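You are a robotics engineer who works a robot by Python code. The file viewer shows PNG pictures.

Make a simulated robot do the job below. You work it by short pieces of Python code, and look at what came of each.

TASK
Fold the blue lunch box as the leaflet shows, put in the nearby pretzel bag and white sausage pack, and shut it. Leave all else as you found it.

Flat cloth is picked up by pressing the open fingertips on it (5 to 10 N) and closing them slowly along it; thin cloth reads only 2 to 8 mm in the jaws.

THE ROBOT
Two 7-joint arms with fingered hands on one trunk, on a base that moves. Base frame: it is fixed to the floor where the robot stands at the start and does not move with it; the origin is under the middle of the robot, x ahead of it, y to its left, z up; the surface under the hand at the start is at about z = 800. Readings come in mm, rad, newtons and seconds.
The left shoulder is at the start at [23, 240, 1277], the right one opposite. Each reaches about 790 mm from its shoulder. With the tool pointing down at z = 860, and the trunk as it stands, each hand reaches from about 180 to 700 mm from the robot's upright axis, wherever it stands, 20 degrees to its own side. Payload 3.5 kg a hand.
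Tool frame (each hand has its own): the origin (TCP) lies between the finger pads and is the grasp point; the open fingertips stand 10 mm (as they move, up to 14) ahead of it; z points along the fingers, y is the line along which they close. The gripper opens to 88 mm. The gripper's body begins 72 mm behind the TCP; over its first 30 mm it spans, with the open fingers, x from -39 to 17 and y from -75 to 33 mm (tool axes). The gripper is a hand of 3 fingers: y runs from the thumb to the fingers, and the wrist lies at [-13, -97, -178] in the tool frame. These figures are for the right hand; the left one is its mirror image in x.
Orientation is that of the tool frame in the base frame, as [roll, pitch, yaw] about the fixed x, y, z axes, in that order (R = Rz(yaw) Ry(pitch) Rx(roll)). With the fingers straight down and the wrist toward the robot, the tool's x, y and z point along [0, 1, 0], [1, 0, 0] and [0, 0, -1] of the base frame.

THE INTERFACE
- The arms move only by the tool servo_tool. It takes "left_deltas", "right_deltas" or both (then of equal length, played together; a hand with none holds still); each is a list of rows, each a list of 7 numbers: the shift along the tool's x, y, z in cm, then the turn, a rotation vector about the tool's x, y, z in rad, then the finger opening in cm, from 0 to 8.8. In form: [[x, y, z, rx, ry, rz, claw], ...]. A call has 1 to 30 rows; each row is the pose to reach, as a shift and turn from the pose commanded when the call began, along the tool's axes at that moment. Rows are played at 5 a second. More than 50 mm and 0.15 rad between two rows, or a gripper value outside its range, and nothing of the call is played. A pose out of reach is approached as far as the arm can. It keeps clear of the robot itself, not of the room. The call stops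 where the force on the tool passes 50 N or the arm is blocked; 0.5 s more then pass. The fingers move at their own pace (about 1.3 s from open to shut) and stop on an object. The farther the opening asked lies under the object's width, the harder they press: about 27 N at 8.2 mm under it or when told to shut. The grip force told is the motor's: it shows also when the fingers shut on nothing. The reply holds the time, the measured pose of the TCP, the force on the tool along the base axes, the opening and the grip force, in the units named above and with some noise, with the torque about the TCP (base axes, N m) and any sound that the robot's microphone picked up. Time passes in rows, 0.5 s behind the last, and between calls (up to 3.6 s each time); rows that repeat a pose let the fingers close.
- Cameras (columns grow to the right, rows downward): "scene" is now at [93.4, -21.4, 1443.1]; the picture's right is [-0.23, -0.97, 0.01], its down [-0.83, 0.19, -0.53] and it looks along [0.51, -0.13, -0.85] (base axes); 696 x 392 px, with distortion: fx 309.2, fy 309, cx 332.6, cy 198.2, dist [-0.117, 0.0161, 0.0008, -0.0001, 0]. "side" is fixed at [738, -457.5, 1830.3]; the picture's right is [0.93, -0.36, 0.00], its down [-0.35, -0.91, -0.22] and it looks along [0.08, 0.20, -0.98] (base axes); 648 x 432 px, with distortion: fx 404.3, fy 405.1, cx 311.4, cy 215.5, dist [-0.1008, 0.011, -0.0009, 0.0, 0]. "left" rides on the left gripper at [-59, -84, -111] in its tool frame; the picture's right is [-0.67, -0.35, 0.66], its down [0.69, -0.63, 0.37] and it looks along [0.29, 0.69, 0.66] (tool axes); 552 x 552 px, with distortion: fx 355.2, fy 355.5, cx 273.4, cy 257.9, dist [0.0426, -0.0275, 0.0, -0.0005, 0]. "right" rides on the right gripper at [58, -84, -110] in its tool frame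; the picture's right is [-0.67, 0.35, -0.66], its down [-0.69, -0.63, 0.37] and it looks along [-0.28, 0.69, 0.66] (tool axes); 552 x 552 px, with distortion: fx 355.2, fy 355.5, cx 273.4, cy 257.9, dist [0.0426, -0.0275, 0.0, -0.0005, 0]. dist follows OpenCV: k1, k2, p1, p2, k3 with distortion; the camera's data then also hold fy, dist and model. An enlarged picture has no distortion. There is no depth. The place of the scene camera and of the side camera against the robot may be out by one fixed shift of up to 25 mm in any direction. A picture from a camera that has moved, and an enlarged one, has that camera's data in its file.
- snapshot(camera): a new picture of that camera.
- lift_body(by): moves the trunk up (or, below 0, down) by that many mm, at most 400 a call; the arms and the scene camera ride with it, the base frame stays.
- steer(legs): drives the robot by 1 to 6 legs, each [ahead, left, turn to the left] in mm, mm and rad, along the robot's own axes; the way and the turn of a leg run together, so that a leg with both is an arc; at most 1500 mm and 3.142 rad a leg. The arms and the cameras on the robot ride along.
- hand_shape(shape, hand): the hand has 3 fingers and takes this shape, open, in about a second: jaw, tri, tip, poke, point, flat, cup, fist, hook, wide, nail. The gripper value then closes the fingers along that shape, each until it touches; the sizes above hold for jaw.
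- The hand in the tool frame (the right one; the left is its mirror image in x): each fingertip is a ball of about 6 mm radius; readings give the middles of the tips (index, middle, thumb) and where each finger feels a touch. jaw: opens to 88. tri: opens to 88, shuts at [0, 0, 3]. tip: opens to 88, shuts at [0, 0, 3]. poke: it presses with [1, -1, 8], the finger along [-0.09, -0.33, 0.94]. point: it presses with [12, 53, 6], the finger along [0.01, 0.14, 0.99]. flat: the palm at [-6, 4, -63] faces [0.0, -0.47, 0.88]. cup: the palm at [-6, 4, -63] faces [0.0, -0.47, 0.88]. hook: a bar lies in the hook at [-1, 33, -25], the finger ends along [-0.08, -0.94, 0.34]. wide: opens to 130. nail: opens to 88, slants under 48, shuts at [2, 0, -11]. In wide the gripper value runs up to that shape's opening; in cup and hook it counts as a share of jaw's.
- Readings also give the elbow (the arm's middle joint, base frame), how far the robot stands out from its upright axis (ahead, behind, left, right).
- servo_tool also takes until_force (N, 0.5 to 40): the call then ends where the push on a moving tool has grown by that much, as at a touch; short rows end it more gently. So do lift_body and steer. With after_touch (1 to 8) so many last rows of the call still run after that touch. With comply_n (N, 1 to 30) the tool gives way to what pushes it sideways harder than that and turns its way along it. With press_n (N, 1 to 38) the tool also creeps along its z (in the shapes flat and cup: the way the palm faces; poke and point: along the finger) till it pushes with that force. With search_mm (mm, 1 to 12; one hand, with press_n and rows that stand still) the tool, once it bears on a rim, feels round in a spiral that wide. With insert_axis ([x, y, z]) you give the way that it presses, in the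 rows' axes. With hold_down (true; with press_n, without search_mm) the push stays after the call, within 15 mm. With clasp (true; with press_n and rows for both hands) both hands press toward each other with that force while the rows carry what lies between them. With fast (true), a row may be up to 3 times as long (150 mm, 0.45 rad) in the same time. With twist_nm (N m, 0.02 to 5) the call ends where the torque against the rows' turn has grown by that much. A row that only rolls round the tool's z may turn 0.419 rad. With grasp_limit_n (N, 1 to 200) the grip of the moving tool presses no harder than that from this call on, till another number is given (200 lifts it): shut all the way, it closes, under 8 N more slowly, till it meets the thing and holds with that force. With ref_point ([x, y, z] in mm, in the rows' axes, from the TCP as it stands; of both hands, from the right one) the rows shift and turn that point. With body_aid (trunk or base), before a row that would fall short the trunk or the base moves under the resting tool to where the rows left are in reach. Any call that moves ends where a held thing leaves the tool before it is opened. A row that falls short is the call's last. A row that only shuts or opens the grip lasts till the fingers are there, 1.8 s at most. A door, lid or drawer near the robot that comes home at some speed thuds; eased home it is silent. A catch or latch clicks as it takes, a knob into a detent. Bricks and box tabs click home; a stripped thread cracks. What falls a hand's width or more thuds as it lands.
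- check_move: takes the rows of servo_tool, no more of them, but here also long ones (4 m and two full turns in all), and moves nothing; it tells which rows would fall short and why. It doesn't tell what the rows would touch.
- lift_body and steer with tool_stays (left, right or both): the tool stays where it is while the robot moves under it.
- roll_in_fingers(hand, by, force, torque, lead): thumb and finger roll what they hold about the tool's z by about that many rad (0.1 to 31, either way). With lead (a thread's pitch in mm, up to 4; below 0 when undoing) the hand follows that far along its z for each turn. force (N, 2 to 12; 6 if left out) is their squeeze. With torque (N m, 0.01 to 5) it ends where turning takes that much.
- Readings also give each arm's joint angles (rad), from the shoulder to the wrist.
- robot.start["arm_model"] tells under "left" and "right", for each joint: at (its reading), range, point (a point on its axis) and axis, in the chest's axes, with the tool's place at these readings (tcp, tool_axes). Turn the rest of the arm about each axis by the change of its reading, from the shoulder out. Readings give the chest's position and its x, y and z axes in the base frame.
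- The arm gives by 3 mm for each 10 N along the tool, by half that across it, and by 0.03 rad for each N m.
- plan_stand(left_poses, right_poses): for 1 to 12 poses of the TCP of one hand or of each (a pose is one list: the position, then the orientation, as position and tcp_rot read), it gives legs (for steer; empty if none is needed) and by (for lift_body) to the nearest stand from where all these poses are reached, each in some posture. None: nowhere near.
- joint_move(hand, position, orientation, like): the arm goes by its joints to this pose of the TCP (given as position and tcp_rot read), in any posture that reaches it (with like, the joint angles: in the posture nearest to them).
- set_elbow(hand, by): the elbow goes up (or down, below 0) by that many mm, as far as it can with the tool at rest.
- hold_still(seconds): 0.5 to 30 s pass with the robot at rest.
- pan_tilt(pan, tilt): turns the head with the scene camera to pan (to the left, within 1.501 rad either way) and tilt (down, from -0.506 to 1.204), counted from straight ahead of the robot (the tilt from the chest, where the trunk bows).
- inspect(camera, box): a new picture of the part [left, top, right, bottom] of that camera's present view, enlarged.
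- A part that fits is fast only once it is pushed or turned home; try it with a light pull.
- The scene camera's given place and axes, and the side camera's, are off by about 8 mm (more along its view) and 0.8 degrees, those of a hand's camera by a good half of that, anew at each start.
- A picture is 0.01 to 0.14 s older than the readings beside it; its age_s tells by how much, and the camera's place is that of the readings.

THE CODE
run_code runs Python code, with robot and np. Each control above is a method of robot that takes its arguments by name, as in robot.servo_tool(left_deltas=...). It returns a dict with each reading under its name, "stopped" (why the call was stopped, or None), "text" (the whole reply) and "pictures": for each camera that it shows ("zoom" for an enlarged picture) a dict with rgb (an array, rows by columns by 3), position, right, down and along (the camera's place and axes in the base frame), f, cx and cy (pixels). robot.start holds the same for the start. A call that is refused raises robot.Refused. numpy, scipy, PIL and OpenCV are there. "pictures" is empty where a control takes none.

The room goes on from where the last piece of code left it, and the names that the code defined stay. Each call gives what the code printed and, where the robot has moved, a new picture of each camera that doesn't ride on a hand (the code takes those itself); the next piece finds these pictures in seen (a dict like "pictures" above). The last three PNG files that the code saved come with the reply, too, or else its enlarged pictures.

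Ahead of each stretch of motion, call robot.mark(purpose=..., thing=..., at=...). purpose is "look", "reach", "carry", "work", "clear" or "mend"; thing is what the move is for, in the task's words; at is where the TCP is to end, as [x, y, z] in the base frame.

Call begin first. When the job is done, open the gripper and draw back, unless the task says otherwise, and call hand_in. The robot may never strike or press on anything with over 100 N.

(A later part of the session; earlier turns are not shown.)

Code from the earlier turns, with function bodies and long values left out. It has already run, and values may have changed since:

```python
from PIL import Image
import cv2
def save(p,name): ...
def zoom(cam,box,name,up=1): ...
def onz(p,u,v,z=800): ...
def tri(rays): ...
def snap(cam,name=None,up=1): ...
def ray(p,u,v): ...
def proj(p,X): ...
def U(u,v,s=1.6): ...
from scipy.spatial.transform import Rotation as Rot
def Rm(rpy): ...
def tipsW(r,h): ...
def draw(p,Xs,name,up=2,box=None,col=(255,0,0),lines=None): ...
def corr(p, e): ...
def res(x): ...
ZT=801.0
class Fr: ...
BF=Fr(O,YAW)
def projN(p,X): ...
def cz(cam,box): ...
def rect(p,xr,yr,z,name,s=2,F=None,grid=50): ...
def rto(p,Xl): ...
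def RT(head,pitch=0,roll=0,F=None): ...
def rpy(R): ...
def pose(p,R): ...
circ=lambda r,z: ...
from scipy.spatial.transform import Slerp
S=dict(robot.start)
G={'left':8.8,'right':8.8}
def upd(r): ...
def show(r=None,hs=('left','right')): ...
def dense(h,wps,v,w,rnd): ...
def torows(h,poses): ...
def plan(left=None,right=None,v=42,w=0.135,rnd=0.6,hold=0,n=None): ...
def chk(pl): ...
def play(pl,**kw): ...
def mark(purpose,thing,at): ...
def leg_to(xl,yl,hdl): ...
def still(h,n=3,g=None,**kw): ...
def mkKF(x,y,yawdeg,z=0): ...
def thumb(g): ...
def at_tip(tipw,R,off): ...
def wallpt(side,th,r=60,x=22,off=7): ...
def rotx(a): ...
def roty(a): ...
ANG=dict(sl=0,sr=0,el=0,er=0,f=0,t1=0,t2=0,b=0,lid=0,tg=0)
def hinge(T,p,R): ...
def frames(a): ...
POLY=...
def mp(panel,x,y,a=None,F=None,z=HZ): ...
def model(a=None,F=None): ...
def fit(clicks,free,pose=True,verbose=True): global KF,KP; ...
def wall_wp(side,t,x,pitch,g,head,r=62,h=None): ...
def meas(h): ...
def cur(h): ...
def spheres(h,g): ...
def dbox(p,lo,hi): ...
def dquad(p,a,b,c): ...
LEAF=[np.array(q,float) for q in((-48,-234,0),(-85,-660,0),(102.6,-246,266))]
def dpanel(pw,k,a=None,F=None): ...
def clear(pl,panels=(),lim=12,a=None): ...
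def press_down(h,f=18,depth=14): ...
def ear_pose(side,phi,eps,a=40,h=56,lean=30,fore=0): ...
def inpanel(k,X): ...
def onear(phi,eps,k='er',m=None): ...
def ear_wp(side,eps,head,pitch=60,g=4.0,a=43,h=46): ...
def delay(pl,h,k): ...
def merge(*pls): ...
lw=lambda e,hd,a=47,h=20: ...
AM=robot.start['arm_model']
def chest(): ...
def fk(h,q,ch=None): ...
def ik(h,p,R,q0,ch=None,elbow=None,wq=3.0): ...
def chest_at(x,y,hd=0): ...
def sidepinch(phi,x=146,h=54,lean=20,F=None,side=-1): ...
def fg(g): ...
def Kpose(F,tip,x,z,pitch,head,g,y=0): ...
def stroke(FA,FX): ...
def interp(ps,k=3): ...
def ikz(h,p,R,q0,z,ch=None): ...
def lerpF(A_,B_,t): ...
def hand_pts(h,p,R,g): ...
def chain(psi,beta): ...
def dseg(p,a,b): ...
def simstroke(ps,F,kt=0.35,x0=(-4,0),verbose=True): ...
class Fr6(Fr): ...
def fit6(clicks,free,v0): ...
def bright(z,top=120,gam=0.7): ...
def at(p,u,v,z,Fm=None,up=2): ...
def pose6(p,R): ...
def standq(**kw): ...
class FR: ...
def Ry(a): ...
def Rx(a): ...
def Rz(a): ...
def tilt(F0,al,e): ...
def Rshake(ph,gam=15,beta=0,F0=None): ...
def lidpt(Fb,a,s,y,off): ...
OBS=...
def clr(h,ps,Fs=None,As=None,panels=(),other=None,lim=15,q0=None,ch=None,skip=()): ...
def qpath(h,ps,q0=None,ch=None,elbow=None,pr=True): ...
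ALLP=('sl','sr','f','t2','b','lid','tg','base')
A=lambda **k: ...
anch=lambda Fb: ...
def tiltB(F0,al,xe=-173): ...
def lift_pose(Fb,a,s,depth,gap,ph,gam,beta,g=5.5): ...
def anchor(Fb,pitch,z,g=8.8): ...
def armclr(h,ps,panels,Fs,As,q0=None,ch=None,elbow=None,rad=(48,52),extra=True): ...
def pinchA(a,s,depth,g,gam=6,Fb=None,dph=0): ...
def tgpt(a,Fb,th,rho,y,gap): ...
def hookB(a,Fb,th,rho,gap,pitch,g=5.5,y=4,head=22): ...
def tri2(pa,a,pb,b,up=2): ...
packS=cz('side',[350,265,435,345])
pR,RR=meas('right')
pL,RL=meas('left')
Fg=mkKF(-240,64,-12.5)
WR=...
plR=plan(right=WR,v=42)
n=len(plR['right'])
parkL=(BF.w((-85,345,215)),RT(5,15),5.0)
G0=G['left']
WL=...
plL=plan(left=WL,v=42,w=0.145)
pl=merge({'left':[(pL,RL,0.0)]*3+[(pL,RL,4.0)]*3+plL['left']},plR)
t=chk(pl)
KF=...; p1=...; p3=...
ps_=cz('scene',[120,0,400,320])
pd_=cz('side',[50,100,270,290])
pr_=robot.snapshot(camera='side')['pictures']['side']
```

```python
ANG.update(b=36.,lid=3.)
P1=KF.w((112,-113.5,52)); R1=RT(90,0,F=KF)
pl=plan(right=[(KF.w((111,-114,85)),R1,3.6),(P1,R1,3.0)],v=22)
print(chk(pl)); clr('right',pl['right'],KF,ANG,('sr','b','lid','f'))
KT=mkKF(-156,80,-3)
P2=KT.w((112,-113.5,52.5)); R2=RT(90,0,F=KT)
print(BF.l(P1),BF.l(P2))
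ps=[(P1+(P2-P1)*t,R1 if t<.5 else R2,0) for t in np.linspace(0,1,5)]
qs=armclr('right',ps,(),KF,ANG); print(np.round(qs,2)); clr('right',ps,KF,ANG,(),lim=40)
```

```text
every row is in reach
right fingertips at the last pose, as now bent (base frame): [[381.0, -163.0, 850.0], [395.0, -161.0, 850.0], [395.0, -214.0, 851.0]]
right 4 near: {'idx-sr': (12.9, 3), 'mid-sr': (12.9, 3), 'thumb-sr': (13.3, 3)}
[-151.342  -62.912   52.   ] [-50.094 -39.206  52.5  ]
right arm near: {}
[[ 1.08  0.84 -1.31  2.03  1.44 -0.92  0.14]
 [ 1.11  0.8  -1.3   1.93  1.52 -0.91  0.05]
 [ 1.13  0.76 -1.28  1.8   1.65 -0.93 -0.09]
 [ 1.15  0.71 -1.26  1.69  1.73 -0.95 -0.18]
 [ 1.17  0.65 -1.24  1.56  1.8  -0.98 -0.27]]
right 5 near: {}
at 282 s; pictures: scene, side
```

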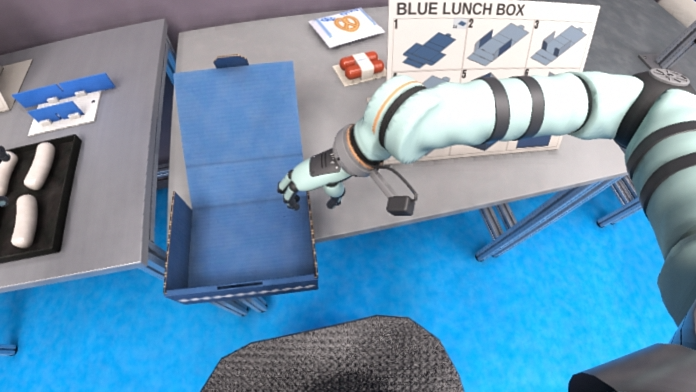

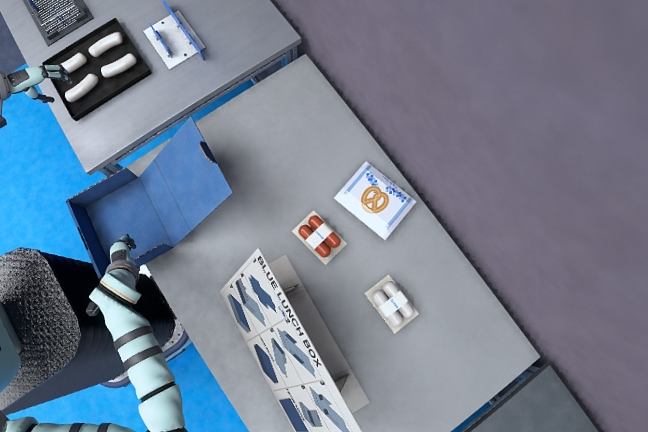

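```python
mark('reach','blue lunch box',P1)
r=play(pl); 
r=still('right',2,g=0); show(r,('right',))
mark('carry','blue lunch box',P2)
r=play(plan(right=[(P2,R2,0)],v=14),until_force=15); show(r,('right',))
ps_=cz('scene',[120,0,400,320]); pd_=cz('side',[70,80,290,270])
draw(ps_,[], 'a.png',2,lines=model(ANG,KT))
draw(pd_,[], 'b.png',2,lines=model(ANG,KT))
```

```text
| left_mean force: [0.01, 0.03, -0.08]
 | right_mean force: [-0.06, 0.14, 0.14]
 | right_touch: [[4.7, -0.3, 3.3], [-9.7, 0.2, 3.6], [-0.1, -2.8, 1.7]]
 | right joints allow a turn about the tool's z of: [2.094, -4.363]
right tcp [-154.1  -63.6   52.5] y [0.09 1.   0.  ] z [-0.  0. -1.] F [-0.9  0.2  1. ] w 0.0 g 27.2 elbow [-218. -437.  282.]
   tips [[-159.1, -60.4, 48.5], [-143.6, -61.0, 49.7], [-154.3, -69.8, 50.5]] q [1.09, 0.84, -1.32, 2.04, 1.43, -0.92, 0.16]
t 284.7 robot [-514.4  -39.3] 0.2 chest [-508.  -36.  379.]
 | right_touch: [[4.9, -1.1, 2.6], [-8.2, 0.7, 2.9], [-0.3, -4.3, 1.6]]
 | right joints allow a turn about the tool's z of: [2.269, -3.84]
right tcp [-50.4 -39.8  52.3] y [0.05 1.   0.  ] z [-0.  0. -1.] F [1.7 0.1 1.9] w 0.0 g 27.5 elbow [-186. -382.  282.]
   tips [[-54.9, -37.3, 49.5], [-41.5, -36.1, 48.8], [-49.5, -46.9, 49.8]] q [1.19, 0.66, -1.26, 1.57, 1.81, -0.97, -0.28]
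t 289.5 robot [-514.4  -39.3] 0.2 chest [-508.  -36.  379.]
at 289 s; pictures: scene, side, a.png, b.png
```

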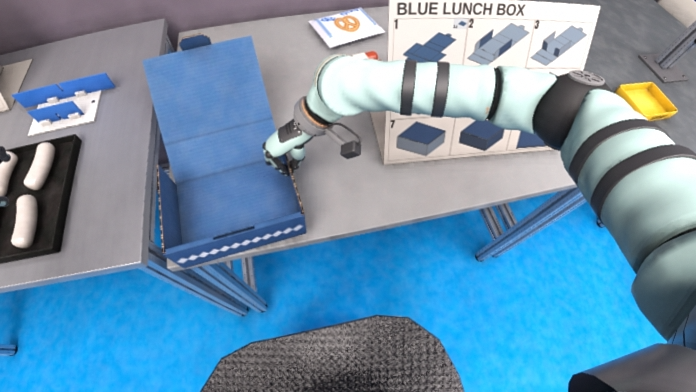

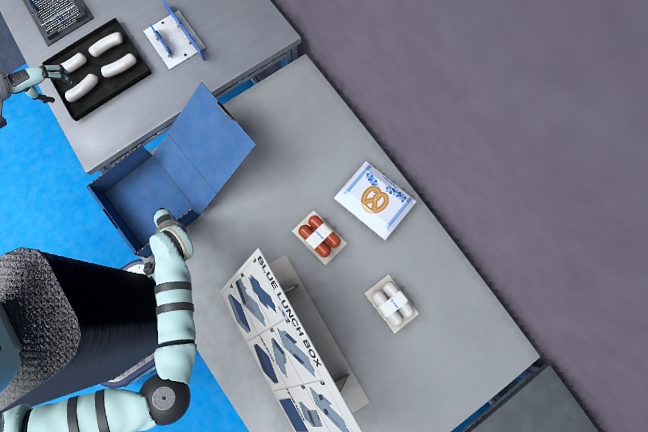

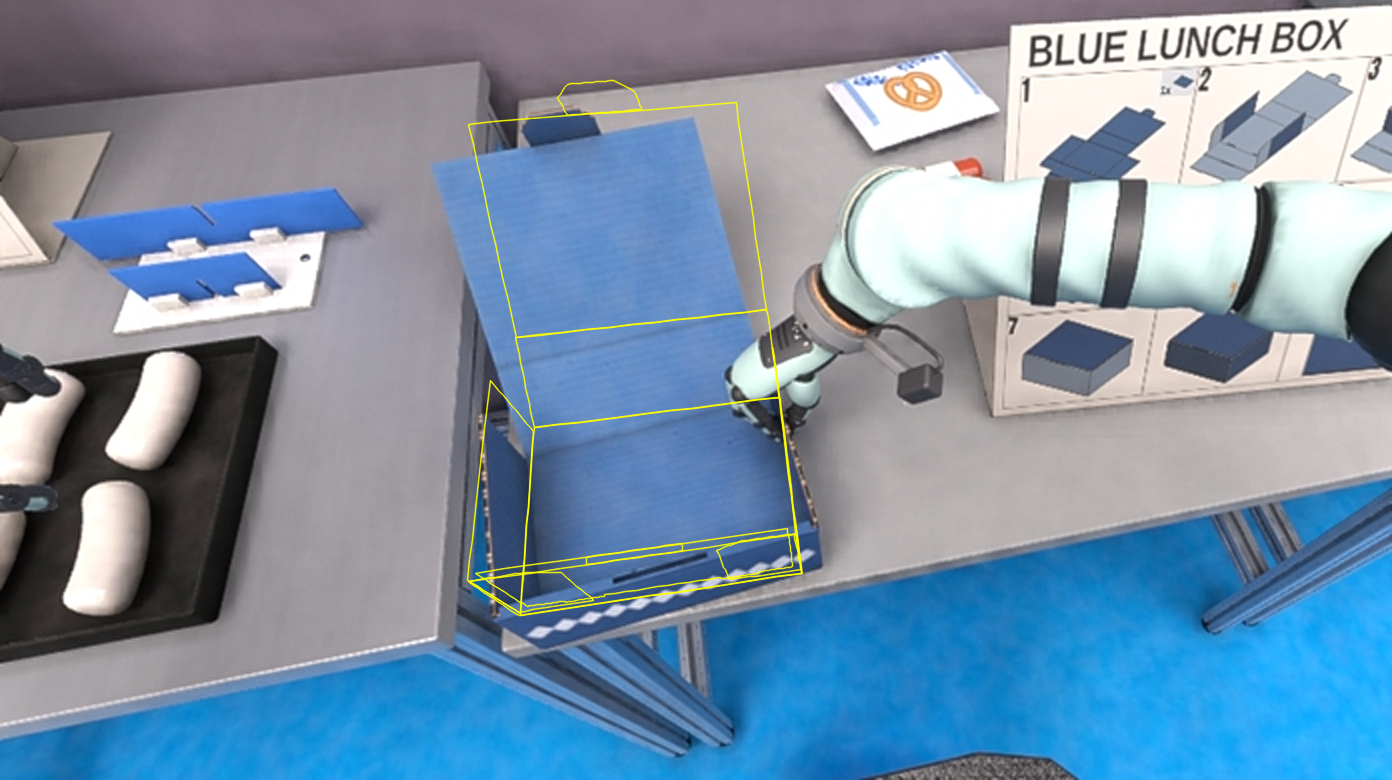

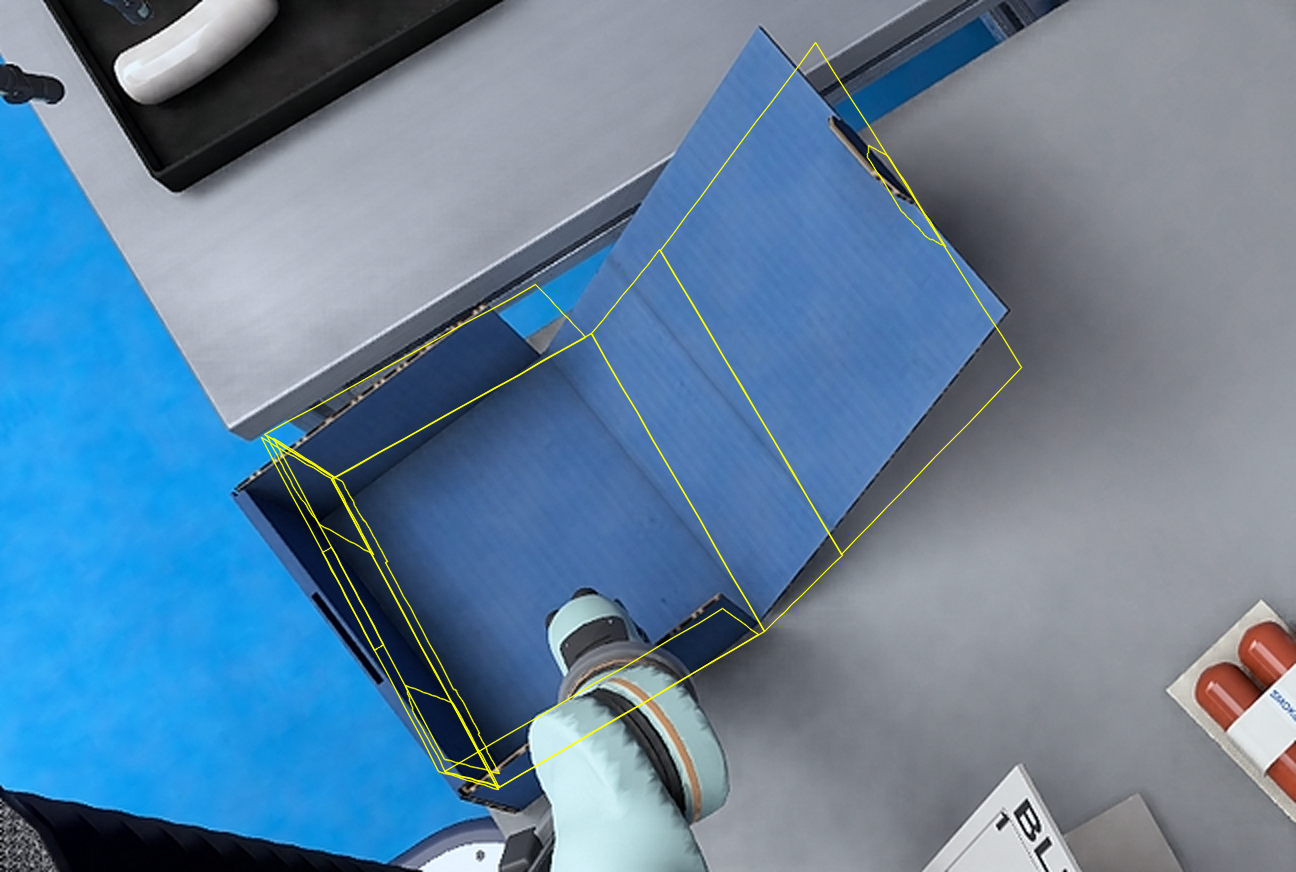

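```python
KP=[-170,62,6]
fit([(pd_,2,[('sl',0.5,189.5,234,492),('sl',173,189.5,488,305),('sr',173,-189.5,722,595),('lid',434,111.5,760,27),('lid',434,-111.5,1008,311),('base',177,-112,762,620)]),
     (ps_,2,[('sl',0.5,189.5,494,616),('sr',0.5,-189.5,816,524),('lid',434,111.5,433,165),('lid',434,-111.5,693,119),('base',-1.5,-112,822,567),('base',-1.5,112,540,650)])],['b','lid'])
draw(ps_,[], 'a.png',2,lines=model(ANG,KF))
draw(pd_,[], 'b.png',2,lines=model(ANG,KF))
print([BF.l(mp('base',*c)).round(0) for c in POLY['base']], KF.l(cur('right')[0]))
```

```text
pose [-169.7   61.7    5.4] {'sl': 88.6, 'sr': 88.5, 'el': 90.0, 'er': 90.0, 'f': 90.0, 't1': 88.0, 't2': 92.0, 'b': 24.4, 'lid': 12.1, 'tg': 71.4} 
res [-1.1 -1.7 -3.1 -0.6 -1.5  0.1  0.3  0.9  0.3  0.  -1.3 -1.  -0.3 -0.2  2.1 -0.2 -0.9 -0.1  1.3 -0.1  0.2 -1.4  3.8 -2.7]
[array([-182.,  173.,    1.]), array([ -4., 190.,   1.]), array([ 17., -33.,   1.]), array([-161.,  -50.,    1.])] [ 109.236 -112.231   52.3  ]
at 289 s; pictures: a.png, b.png
```

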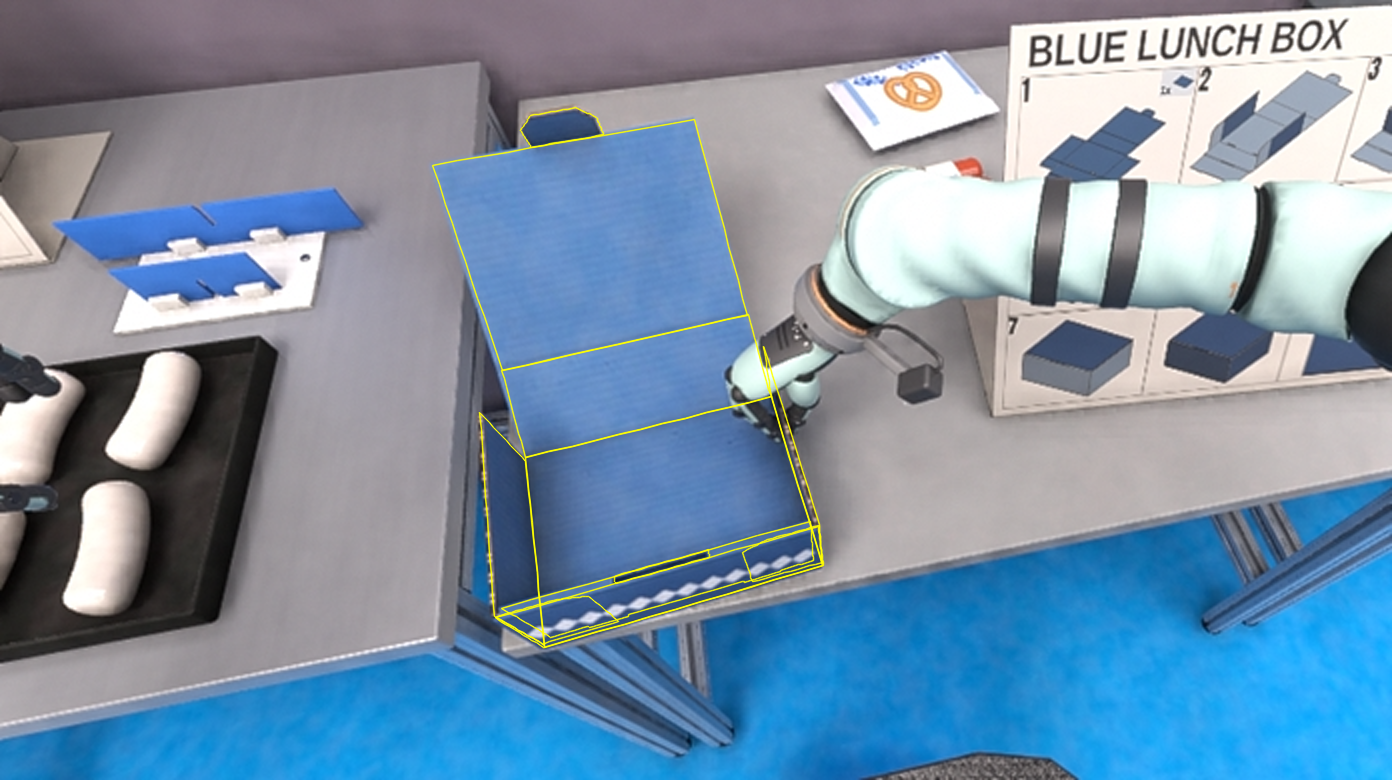

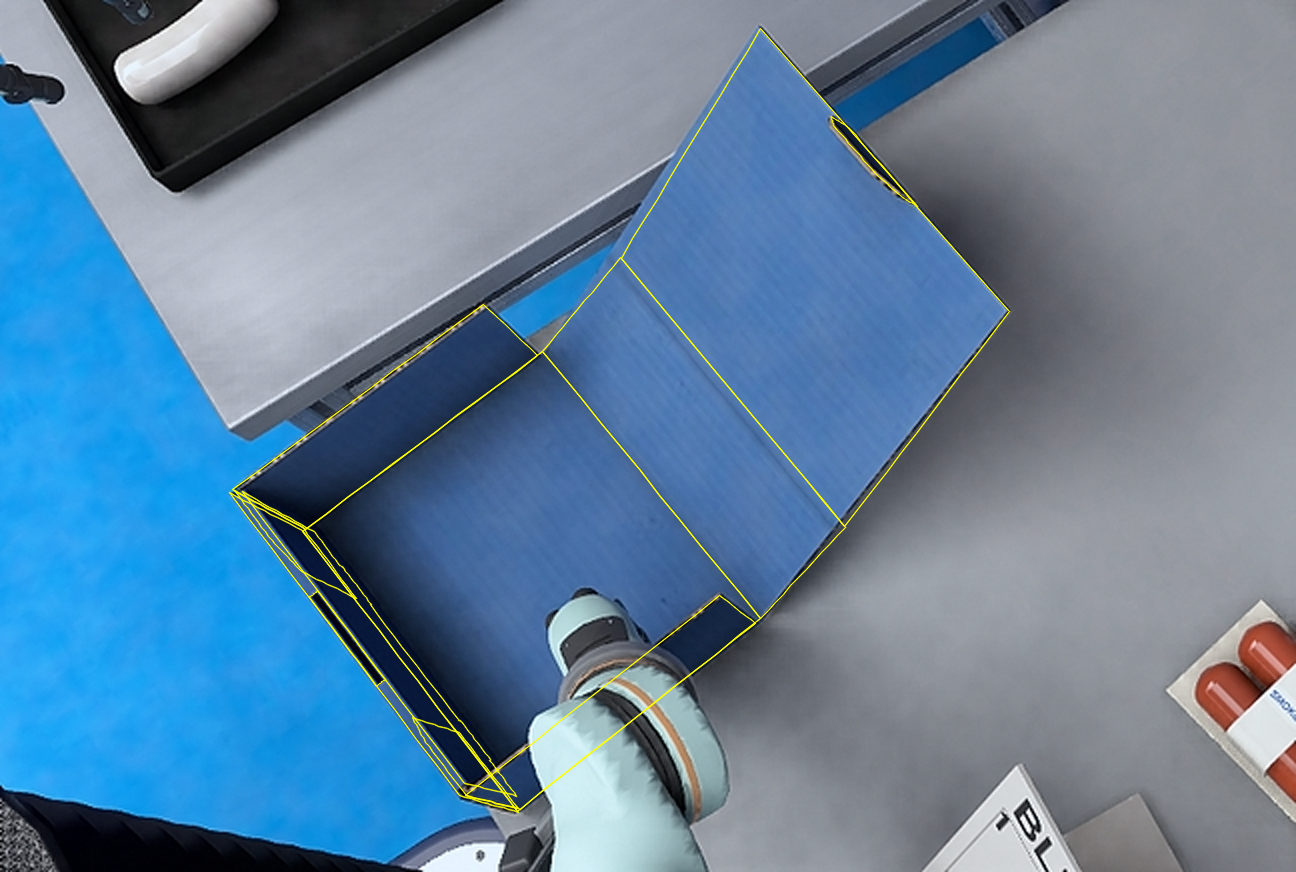

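```python
P3=BF.w((-39,-34,52.3)); R3=RT(81,0)
mark('carry','blue lunch box',P3)
r=play(plan(right=[(P3,R3,0)],v=7,w=0.04),until_force=12); show(r,('right',))
ps_=cz('scene',[120,0,400,320]); pd_=cz('side',[70,80,290,270])
KT=mkKF(-148,78,0)
draw(ps_,[], 'a.png',2,lines=model(ANG,KT))
draw(pd_,[], 'b.png',2,lines=model(ANG,KT))
```

```text
| right_touch: [[5.0, -1.4, 2.1], [-9.1, 1.0, 3.0], [0.0, -4.3, 2.3]]
 | right joints allow a turn about the tool's z of: [2.269, -1.745]
right tcp [-40.6 -31.6  51.8] y [ 0.16  0.99 -0.  ] z [ 0. -0. -1.] F [0.6 0.3 1.8] w 0.0 g 27.4 elbow [-184. -373.  290.]
   tips [[-45.2, -30.2, 48.3], [-31.3, -29.0, 48.3], [-40.4, -38.8, 49.3]] q [1.2, 0.64, -1.28, 1.56, 1.71, -0.92, -0.13]
t 290.9 robot [-514.4  -39.3] 0.2 chest [-508.  -36.  379.]
at 291 s; pictures: scene, side, a.png, b.png
```

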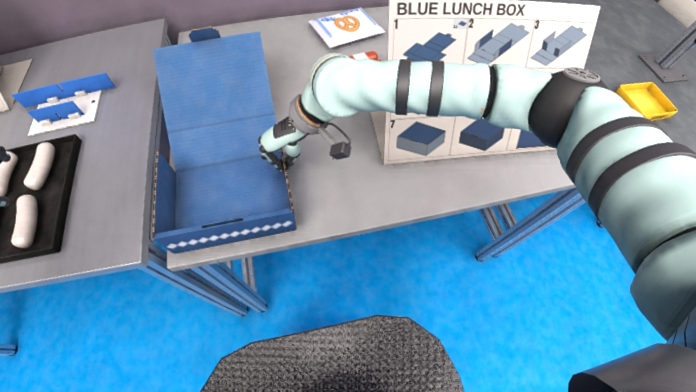

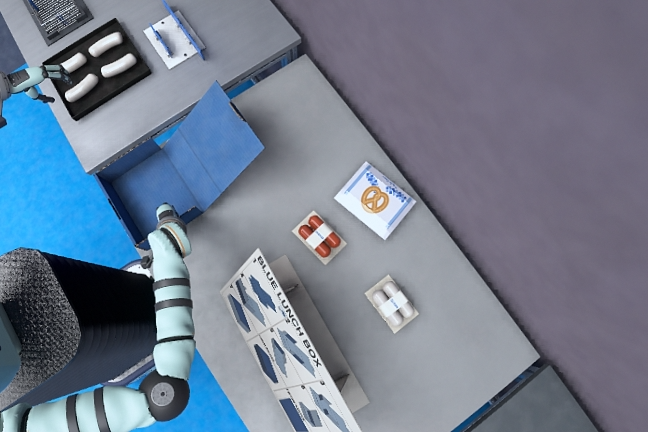

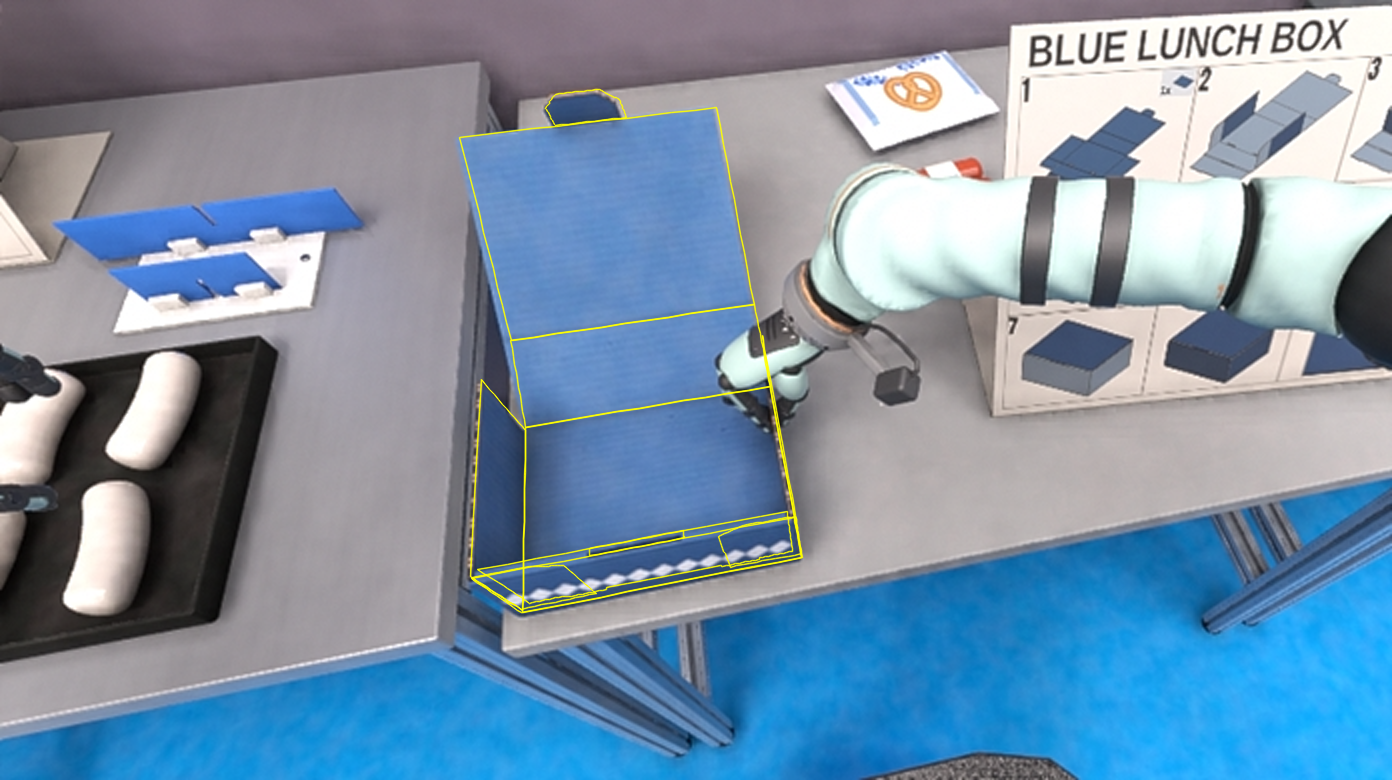

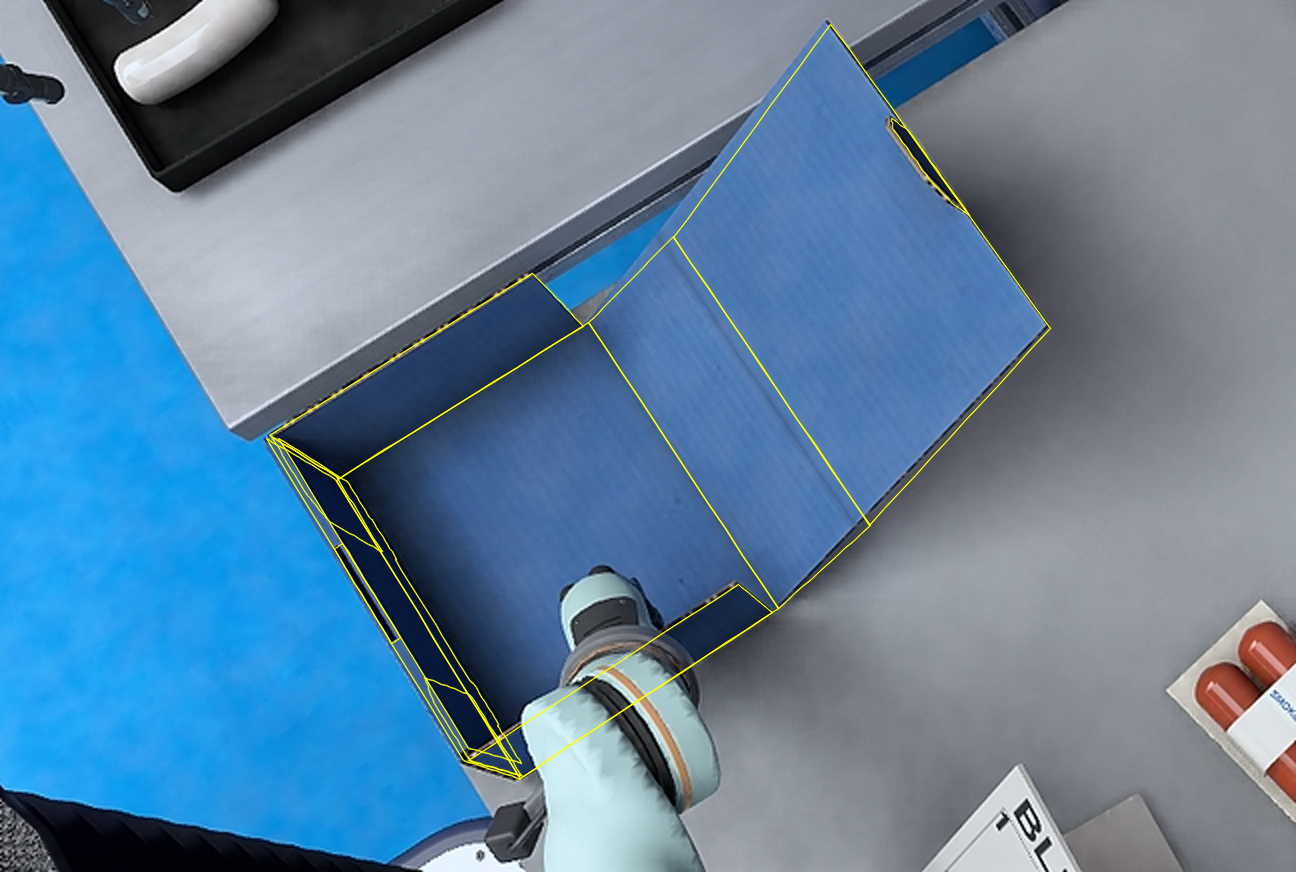

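```python
KP=[-149.5,78,0]; KF=mkKF(*KP); ANG.update(b=32.,lid=5.)
GF=mkKF(353.6,-287,14)
def seam(phi):
    t=np.radians(phi)
    if phi<25.6: return np.array([113-113*np.cos(t)+11*np.sin(t),0,113*np.sin(t)+11*np.cos(t)])
    return np.array([138.5-136*np.cos(t),0,136*np.sin(t)])
def RB(p,al=-26,hd=0,F=None): return RT(hd,p,F=F or GF)@Ry(al)
def tb(x,z,p,g=5,al=-26,y=0): 
    R=RB(p,al); return (at_tip(GF.w((x,y,z)),R,thumb(g)),R,g)
def bagpath(al=-26):
    L=[tb(-30,60,30,al=al),tb(-16,7.3,30,al=al),tb(2,7.3,30,al=al)]
    for phi in (15,30,45,57):
        s=seam(phi); L.append(tb(s[0]+2+phi*0.2,s[2]-3.7,30+phi*0.05,al=al))
    s=seam(57); L.append(tb(s[0]+13+40*np.cos(np.radians(53)),s[2]-3.7-40*np.sin(np.radians(53)),33,al=al))
    return L
q0=np.array(S['left_joint angles'])
for st in [(-415,-235,-42),(-415,-260,-42),(-415,-215,-48)]:
  for al in(-26,):
    ch=chest_at(*st); print('stand',st,al)
    ps=[(BF.w((150,-110,217)),RT(-25,15),5),(BF.w((260,-200,150)),RB(25,al*0.7,-15),5)]+bagpath(al)
    qs=qpath('left',ps,q0,ch); armclr('left',ps,('b','lid','sr'),KF,ANG,q0,ch); clr('left',ps,KF,ANG,('b','lid','sr'),lim=25)
pc=robot.snapshot(camera='scene')['pictures']['scene']
print(at(pc,665,68,-800,up=1), at(pc,645,100,-800,up=1))
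```

```text
stand (-415, -235, -42) -26
0 [-0.35  0.87  0.77  2.45  1.32 -1.62  0.97] err 0.0 elbow [-123.  153.  213.] wrist [ 29. -39. 364.]
1 [ 0.05  0.53  0.38  2.09  0.56 -1.3   1.08] err 0.0 elbow [-96.  24. 121.] wrist [ 104. -130.  258.]
2 [ 0.36  0.35  0.24  1.53 -0.15 -0.88  1.32] err 0.0 elbow [-67. -87. 111.] wrist [ 172. -239.  162.]
3 [ 0.38  0.34  0.24  1.31 -0.33 -0.67  1.4 ] err 0.0 elbow [-64. -94. 113.] wrist [ 185. -236.  109.]
4 [ 0.42  0.38  0.24  1.23 -0.33 -0.63  1.4 ] err 0.0 elbow [-50. -95. 121.] wrist [ 203. -232.  109.]
5 [ 0.44  0.41  0.24  1.28 -0.23 -0.69  1.36] err 0.0 elbow [-40. -90. 127.] wrist [ 211. -230.  137.]
6 [ 0.47  0.47  0.24  1.28 -0.15 -0.73  1.32] err 0.0 elbow [-25. -88. 139.] wrist [ 226. -226.  163.]
7 [ 0.53  0.53  0.23  1.23 -0.08 -0.73  1.28] err 0.0 elbow [ -4. -87. 156.] wrist [ 249. -220.  189.]
8 [ 0.59  0.59  0.22  1.14 -0.04 -0.7   1.25] err 0.0 elbow [ 15. -89. 175.] wrist [ 271. -214.  206.]
9 [ 0.67  0.6   0.21  0.89 -0.19 -0.49  1.28] err 0.0 elbow [  27. -104.  190.] wrist [ 294. -209.  173.]
left arm near: {'upper-sr': (8.0, 2), 'fore-sr': (12.0, 2), 'fore-leaf': (25.0, 2), 'fore-smoked': (25.4, 4)}
left 10 near: {'thumb-table': (0.3, 4), 'thumb2-table': (16.5, 3), 'thenar-smoked': (2.3, 3), 'palm-smoked': (18.7, 3), 'cuff-smoked': (11.2, 3), 'wrist-smoked': (21.5, 4), 'idx-wall': (17.5, 9), 'mid-wall': (16.8, 9), 'pip-wall': (20.4, 9)}
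stand (-415, -260, -42) -26
0 [-0.4   0.81  0.85  2.42  1.38 -1.6   0.86] err 0.0 elbow [-142.  132.  208.] wrist [ 29. -39. 364.]
1 [ 0.03  0.48  0.48  2.1   0.63 -1.29  0.95] err 0.0 elbow [-110.   -3.  114.] wrist [ 104. -130.  258.]
2 [ 0.34  0.28  0.37  1.56 -0.09 -0.83  1.13] err 0.0 elbow [ -82. -117.  104.] wrist [ 172. -239.  162.]
3 [ 0.36  0.28  0.38  1.35 -0.25 -0.61  1.17] err 0.0 elbow [ -79. -122.  105.] wrist [ 185. -236.  109.]
4 [ 0.4   0.32  0.38  1.27 -0.24 -0.57  1.17] err 0.0 elbow [ -63. -122.  113.] wrist [ 203. -232.  109.]
5 [ 0.41  0.36  0.37  1.32 -0.16 -0.64  1.14] err 0.0 elbow [ -53. -118.  119.] wrist [ 211. -230.  137.]
6 [ 0.45  0.41  0.37  1.32 -0.08 -0.69  1.12] err 0.0 elbow [ -37. -114.  130.] wrist [ 226. -226.  163.]
7 [ 0.5   0.49  0.37  1.27 -0.02 -0.7   1.09] err 0.0 elbow [ -14. -113.  147.] wrist [ 249. -220.  189.]
8 [ 0.57  0.55  0.36  1.18  0.02 -0.67  1.06] err 0.0 elbow [   6. -113.  166.] wrist [ 271. -214.  206.]
9 [ 0.64  0.58  0.35  0.93 -0.09 -0.47  1.06] err 0.0 elbow [  20. -123.  181.] wrist [ 294. -209.  173.]
left arm near: {'upper-sr': (-4.4, 1), 'fore-sr': (-0.4, 1), 'fore-leaf': (13.8, 2), 'fore-smoked': (25.4, 4)}
left 10 near: {'thumb-table': (0.3, 4), 'thumb2-table': (16.5, 3), 'thenar-smoked': (2.3, 3), 'palm-smoked': (18.7, 3), 'cuff-smoked': (11.2, 3), 'wrist-smoked': (21.5, 4), 'idx-wall': (17.5, 9), 'mid-wall': (16.8, 9), 'pip-wall': (20.4, 9)}
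stand (-415, -215, -48) -26
0 [-0.45  0.78  0.88  2.5   1.33 -1.66  0.99] err 0.0 elbow [-118.  152.  207.] wrist [ 29. -39. 364.]
1 [-0.02  0.49  0.49  2.15  0.56 -1.33  1.08] err 0.0 elbow [-94.  23. 116.] wrist [ 104. -130.  258.]
2 [ 0.3   0.34  0.34  1.59 -0.15 -0.9   1.32] err 0.0 elbow [-65. -86. 105.] wrist [ 172. -239.  162.]
3 [ 0.31  0.34  0.34  1.38 -0.32 -0.7   1.39] err 0.0 elbow [-63. -91. 106.] wrist [ 185. -236.  109.]
4 [ 0.35  0.38  0.34  1.3  -0.32 -0.66  1.39] err 0.0 elbow [-48. -92. 114.] wrist [ 203. -232.  109.]
5 [ 0.36  0.42  0.34  1.35 -0.22 -0.72  1.35] err 0.0 elbow [-38. -87. 120.] wrist [ 211. -230.  137.]
6 [ 0.39  0.47  0.34  1.36 -0.14 -0.76  1.31] err 0.0 elbow [-22. -85. 130.] wrist [ 226. -226.  163.]
7 [ 0.44  0.55  0.34  1.31 -0.07 -0.78  1.27] err 0.0 elbow [ -1. -84. 147.] wrist [ 249. -220.  189.]
8 [ 0.49  0.61  0.33  1.23 -0.03 -0.74  1.25] err 0.0 elbow [ 18. -85. 165.] wrist [ 271. -214.  206.]
9 [ 0.56  0.63  0.32  1.   -0.15 -0.55  1.27] err 0.0 elbow [ 30. -97. 176.] wrist [ 294. -209.  173.]
left arm near: {'upper-sr': (3.8, 2), 'fore-sr': (7.8, 2), 'fore-leaf': (26.4, 2), 'fore-smoked': (25.4, 4)}
left 10 near: {'thumb-table': (0.3, 4), 'thumb2-table': (16.5, 3), 'thenar-smoked': (2.3, 3), 'palm-smoked': (18.7, 3), 'cuff-smoked': (11.2, 3), 'wrist-smoked': (21.5, 4), 'idx-wall': (17.5, 9), 'mid-wall': (16.8, 9), 'pip-wall': (20.4, 9)}
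[  901.282 -3274.592  -800.   ] [  597.545 -2697.312  -800.   ]
at 291 s; pictures: none, as the robot has not moved
```

```python
packS_=cz('side',[350,265,435,345]); bagS_=cz('side',[328,155,422,245])
cs=[at(packS,u,v,2) for u,v in [(598,103),(929,529),(669,737),(341,302)]]; print(np.round(cs,1), np.mean(cs,0))
sm=cz('side',[285,200,355,275]); draw(sm,[],'a.png',2); draw(packS_,[],'b.png',2)
```

```text
[[ 330.8 -447.4    2. ]
 [ 334.1 -572.     2. ]
 [ 254.7 -574.     2. ]
 [ 251.7 -449.5    2. ]] [ 292.811 -510.717    2.   ]
at 291 s; pictures: a.png, b.png
```

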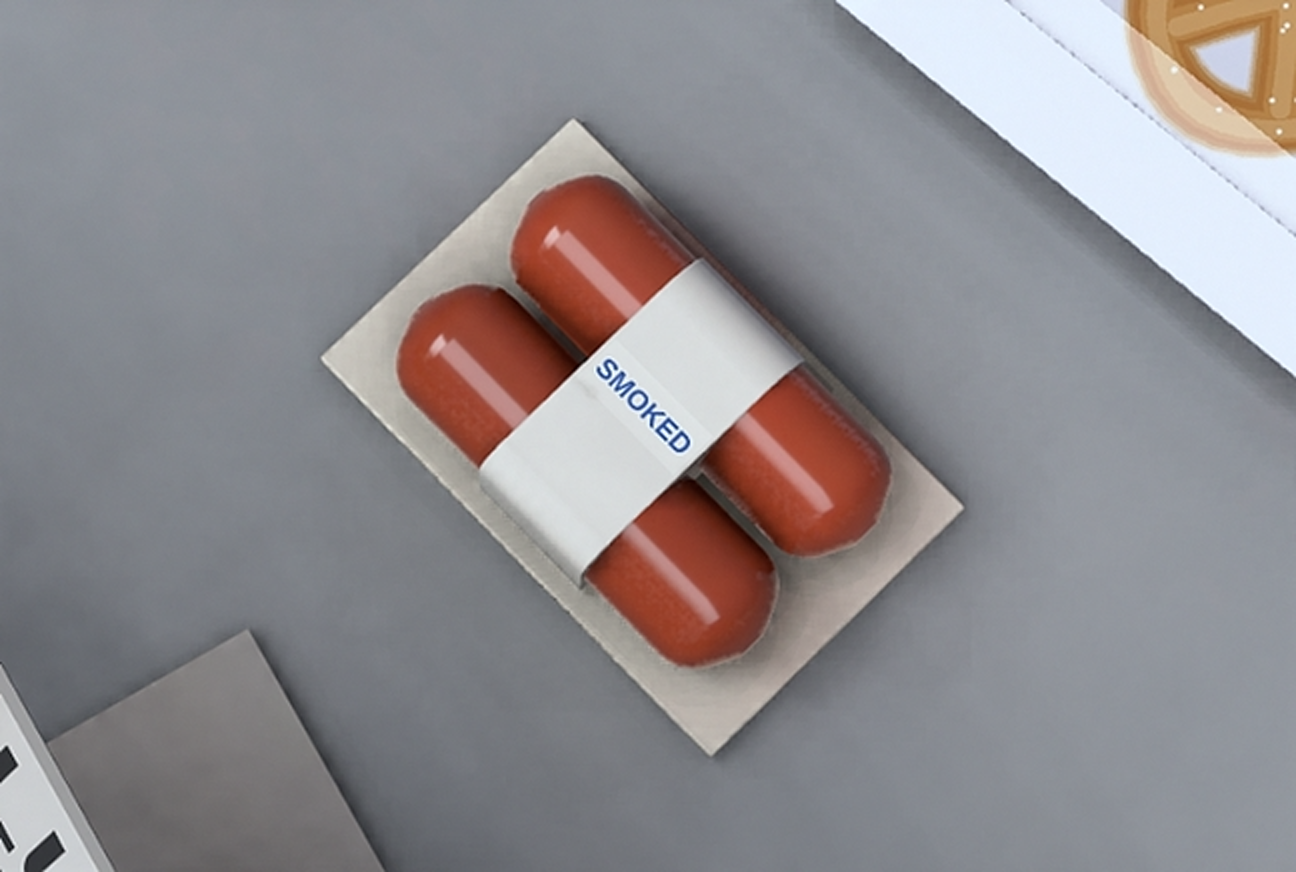

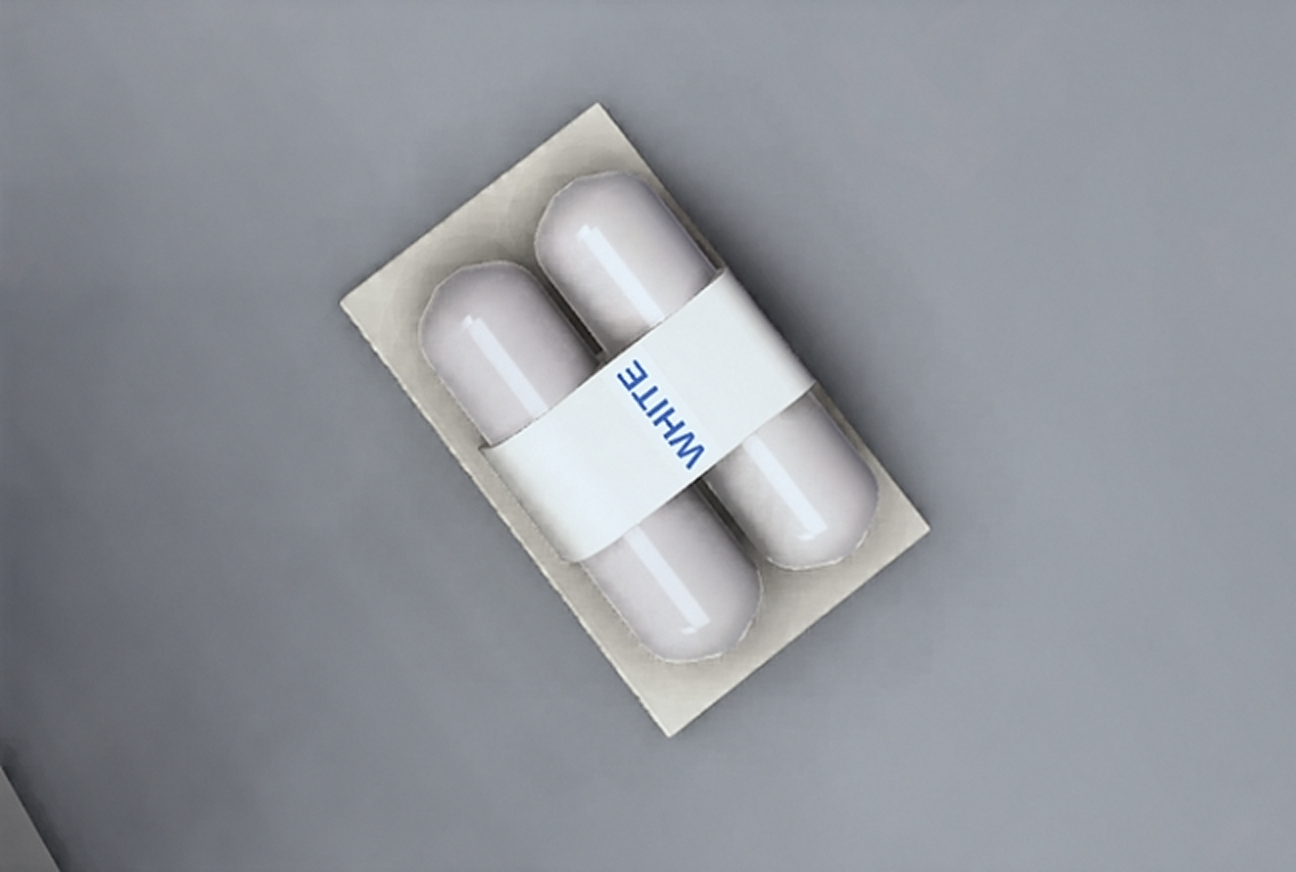

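```python
def armclrq(h,qs,panels,F,A_,ch=None,rad=(48,52),lim=35):
    best={}
    for i,q in enumerate(qs):
        pts=fk(h,q,ch)[2]
        for nm,a,b,r in(('upper',pts[1],pts[3],rad[1]),('fore',pts[3],pts[5],rad[0])):
            for t in np.linspace(0,1,11):
                w_=a+(b-a)*t; bb=BF.l(w_); D={k:dbox(bb,*v) for k,v in OBS.items()}; D['leaf']=dquad(bb,*LEAF)
                for k in panels: D[k]=dpanel(w_,k,A_,F)
                for k,d in D.items():
                    if d-r<lim and d-r<best.get((nm,k),(1e9,))[0]: best[(nm,k)]=(round(d-r,1),i)
    print(h,'arm near:',{f'{n}-{k}':(float(v[0]),v[1]) for (n,k),v in best.items()})
def zpath(h,ps,z,q0=None,ch=None,pr=True):
    q=np.array(q0 if q0 is not None else S[h+'_joint angles']); out=[]
    for i,(p,R,g) in enumerate(ps):
        q,e=ikz(h,p,R,q,z[i] if hasattr(z,'__len__') else z,ch); out.append(q)
        if pr: pts=fk(h,q,ch)[2]; print(i,q.round(2),'err',round(e,1),'elbow',BF.l(pts[3]).round(0),'wrist',BF.l(pts[5]).round(0))
    return out
for st in [(-415,-235,-42),(-415,-260,-42)]:
  for al in(-26,-15):
   for ez in (200,260):
    ch=chest_at(*st); print('stand',st,al,ez)
    ps=[(BF.w((150,-110,217)),RT(-25,15),5),(BF.w((260,-200,150)),RB(25,al*0.7,-15),5)]+bagpath(al)
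    qs=zpath('left',ps,ez,q0,ch,pr=False); print(' q6',np.round([q[5] for q in qs],2),'q5',np.round([q[4] for q in qs],2),'q7',np.round([q[6] for q in qs],2)); armclrq('left',qs,('b','lid','sr'),KF,ANG,ch)
print(AM['left']['range'])
```

```text
stand (-415, -235, -42) -26 200
 q6 [-1.68 -1.2  -1.12 -0.99 -0.91 -0.91 -0.88 -0.82 -0.74 -0.52] q5 [ 1.34  0.52  0.03 -0.11 -0.14 -0.09 -0.05 -0.01 -0.   -0.18] q7 [0.96 1.54 2.14 2.32 2.28 2.14 1.98 1.78 1.58 1.5 ]
left arm near: {'fore-smoked': (25.5, 4)}
stand (-415, -235, -42) -26 260
 q6 [-1.43 -1.14 -1.19 -1.1  -1.02 -1.01 -0.96 -0.89 -0.8  -0.63] q5 [ 1.26  0.47  0.14  0.05  0.02  0.04  0.06  0.08  0.08 -0.06] q7 [1.03 1.82 2.48 2.7  2.68 2.53 2.38 2.21 2.08 2.2 ]
left arm near: {'fore-smoked': (25.5, 4)}
stand (-415, -235, -42) -15 200
 q6 [-1.68 -1.4  -1.36 -1.21 -1.13 -1.15 -1.12 -1.06 -0.96 -0.72] q5 [ 1.34  0.52  0.15  0.05  0.02  0.04  0.04  0.02 -0.04 -0.29] q7 [0.96 1.58 2.06 2.19 2.14 2.02 1.88 1.7  1.52 1.41]
left arm near: {'fore-leaf': (30.4, 2)}
stand (-415, -235, -42) -15 260
 q6 [-1.43 -1.36 -1.42 -1.28 -1.2  -1.21 -1.18 -1.12 -1.03 -0.85] q5 [1.26 0.53 0.33 0.27 0.24 0.24 0.24 0.23 0.2  0.1 ] q7 [1.03 1.84 2.37 2.53 2.49 2.37 2.23 2.08 1.95 2.  ]
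left arm near: {'fore-leaf': (31.8, 2)}
stand (-415, -260, -42) -26 200
 q6 [-1.64 -1.14 -1.08 -0.95 -0.88 -0.88 -0.85 -0.8  -0.72 -0.51] q5 [ 1.39  0.55  0.03 -0.13 -0.15 -0.09 -0.04  0.01  0.04 -0.12] q7 [0.86 1.46 2.11 2.3  2.26 2.12 1.95 1.75 1.55 1.49]
left arm near: {'fore-smoked': (25.5, 4)}
stand (-415, -260, -42) -26 260
 q6 [-1.38 -1.07 -1.15 -1.07 -0.99 -0.97 -0.93 -0.85 -0.77 -0.6 ] q5 [ 1.31  0.48  0.12  0.01 -0.02  0.01  0.04  0.07  0.08 -0.07] q7 [0.92 1.74 2.46 2.69 2.67 2.52 2.37 2.19 2.05 2.19]
left arm near: {'fore-smoked': (25.5, 4)}
stand (-415, -260, -42) -15 200
 q6 [-1.64 -1.34 -1.33 -1.19 -1.11 -1.12 -1.1  -1.04 -0.95 -0.73] q5 [ 1.39  0.54  0.15  0.04  0.01  0.04  0.05  0.05  0.01 -0.18] q7 [0.86 1.51 2.04 2.17 2.12 2.   1.87 1.69 1.51 1.44]
left arm near: {'fore-leaf': (28.2, 2)}
stand (-415, -260, -42) -15 260
 q6 [-1.38 -1.29 -1.38 -1.26 -1.18 -1.18 -1.15 -1.09 -1.01 -0.83] q5 [1.31 0.53 0.31 0.23 0.21 0.22 0.22 0.22 0.21 0.1 ] q7 [0.92 1.77 2.35 2.51 2.48 2.35 2.22 2.06 1.93 2.  ]
left arm near: {'fore-leaf': (29.7, 2)}
[[-1.15192, 2.96706], [-0.40143, 2.56563], [-2.56563, 2.56563], [0.03491, 2.51327], [-2.86234, 2.86234], [-2.86234, 2.86234], [-3.00197, 3.00197]]
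at 291 s; pictures: none, as the robot has not moved
```

```python
print([ (k,S[k]) for k in S if 'stand' in k or 'lift' in k or 'down' in k])
ST1=(-415,-240,-42)
def rpose(x,y,z,hd,pitch=0,st=None):
    if st is None:
        x_,y_,h_=S['robot x, y, heading']; st=(*BF.l([x_,y_,ZT])[:2],np.degrees(h_-BF.yaw))
    F=mkKF(*st); return F.w((x,y,z)),RT(hd,pitch,F=F)
pR,RR=rpose(370,-290,330,-5,-5); pL,RL=rpose(400,480,217,17,15)
p,R=cur('right')
pl0=plan(right=[(p,R,3.0)],n=2)
plr=plan(right=[(p+[0,0,3],R,3.0,8),(p+[0,0,75],R,3.6,30),(BF.w((-80,-110,220)),RT(55,0),6),(pR,RR,8.8)],left=[(pL,RL,5)],v=45)
print(len(plr['right']),chk(plr)); clr('right',plr['right'],KF,ANG,('sr','b','lid','f')); qs=armclr('right',plr['right'],(),KF,ANG); print(np.round(qs[-1],2), BF.l(fk('right',qs[-1])[2][3]))
leg=leg_to(*ST1); print(leg)
x_,y_,h_=S['robot x, y, heading']; s0=np.r_[BF.l([x_,y_,ZT])[:2],np.degrees(h_-BF.yaw)]
def along(leg,t,s0):
    th=leg[2]*t; V=np.array([[np.sin(th),-(1-np.cos(th))],[1-np.cos(th),np.sin(th)]])/th if abs(th)>1e-6 else np.eye(2)
    d=V@np.array(leg[:2])*t; a=np.radians(s0[2]); return (s0[0]+np.cos(a)*d[0]-np.sin(a)*d[1],s0[1]+np.sin(a)*d[0]+np.cos(a)*d[1],s0[2]+np.degrees(th))
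sts=[along(leg,t,s0) for t in np.linspace(0,1,9)]; print(np.round(sts,0))
clr('left',[(*rpose(400,480,217,17,15,st),5) for st in sts],KF,ANG,('lid','tg','b','sr'),lim=70)
clr('right',[(*rpose(370,-290,330,-5,-5,st),8.8) for st in sts],KF,ANG,(),lim=70)
```

```text
[('trunk travel left (down, up)', [-258.0, 197.0]), ('stands out', [524.0, 253.0, 587.0, 398.0])]
17 every row is in reach
left fingertips at the last pose, as now bent (base frame): [[337.0, 323.0, 1021.0], [330.0, 335.0, 1021.0], [282.0, 296.0, 1006.0]]
right fingertips at the last pose, as now bent (base frame): [[465.0, -438.0, 1128.0], [470.0, -451.0, 1128.0], [458.0, -445.0, 1130.0]]
right 17 near: {'idx-sr': (6.3, 0), 'mid-sr': (4.1, 0), 'thumb-sr': (-1.9, 0), 'thumb2-sr': (6.3, 0)}
right arm near: {}
[ 1.68  1.87 -1.16  2.42  2.04 -1.57  1.56] [-410.651 -552.6    495.43 ]
[168.2615876234417, -155.48113685863078, -0.7361398461753801]
[[-514.  -39.    0.]
 [-494.  -60.   -5.]
 [-476.  -82.  -10.]
 [-460. -105.  -16.]
 [-446. -130.  -21.]
 [-435. -157.  -26.]
 [-425. -184.  -31.]
 [-419. -212.  -37.]
 [-415. -240.  -42.]]
left 9 near: {'idx-tg': (58.7, 6), 'mid-tg': (48.3, 6)}
right 9 near: {}
at 291 s; pictures: scene, side
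```

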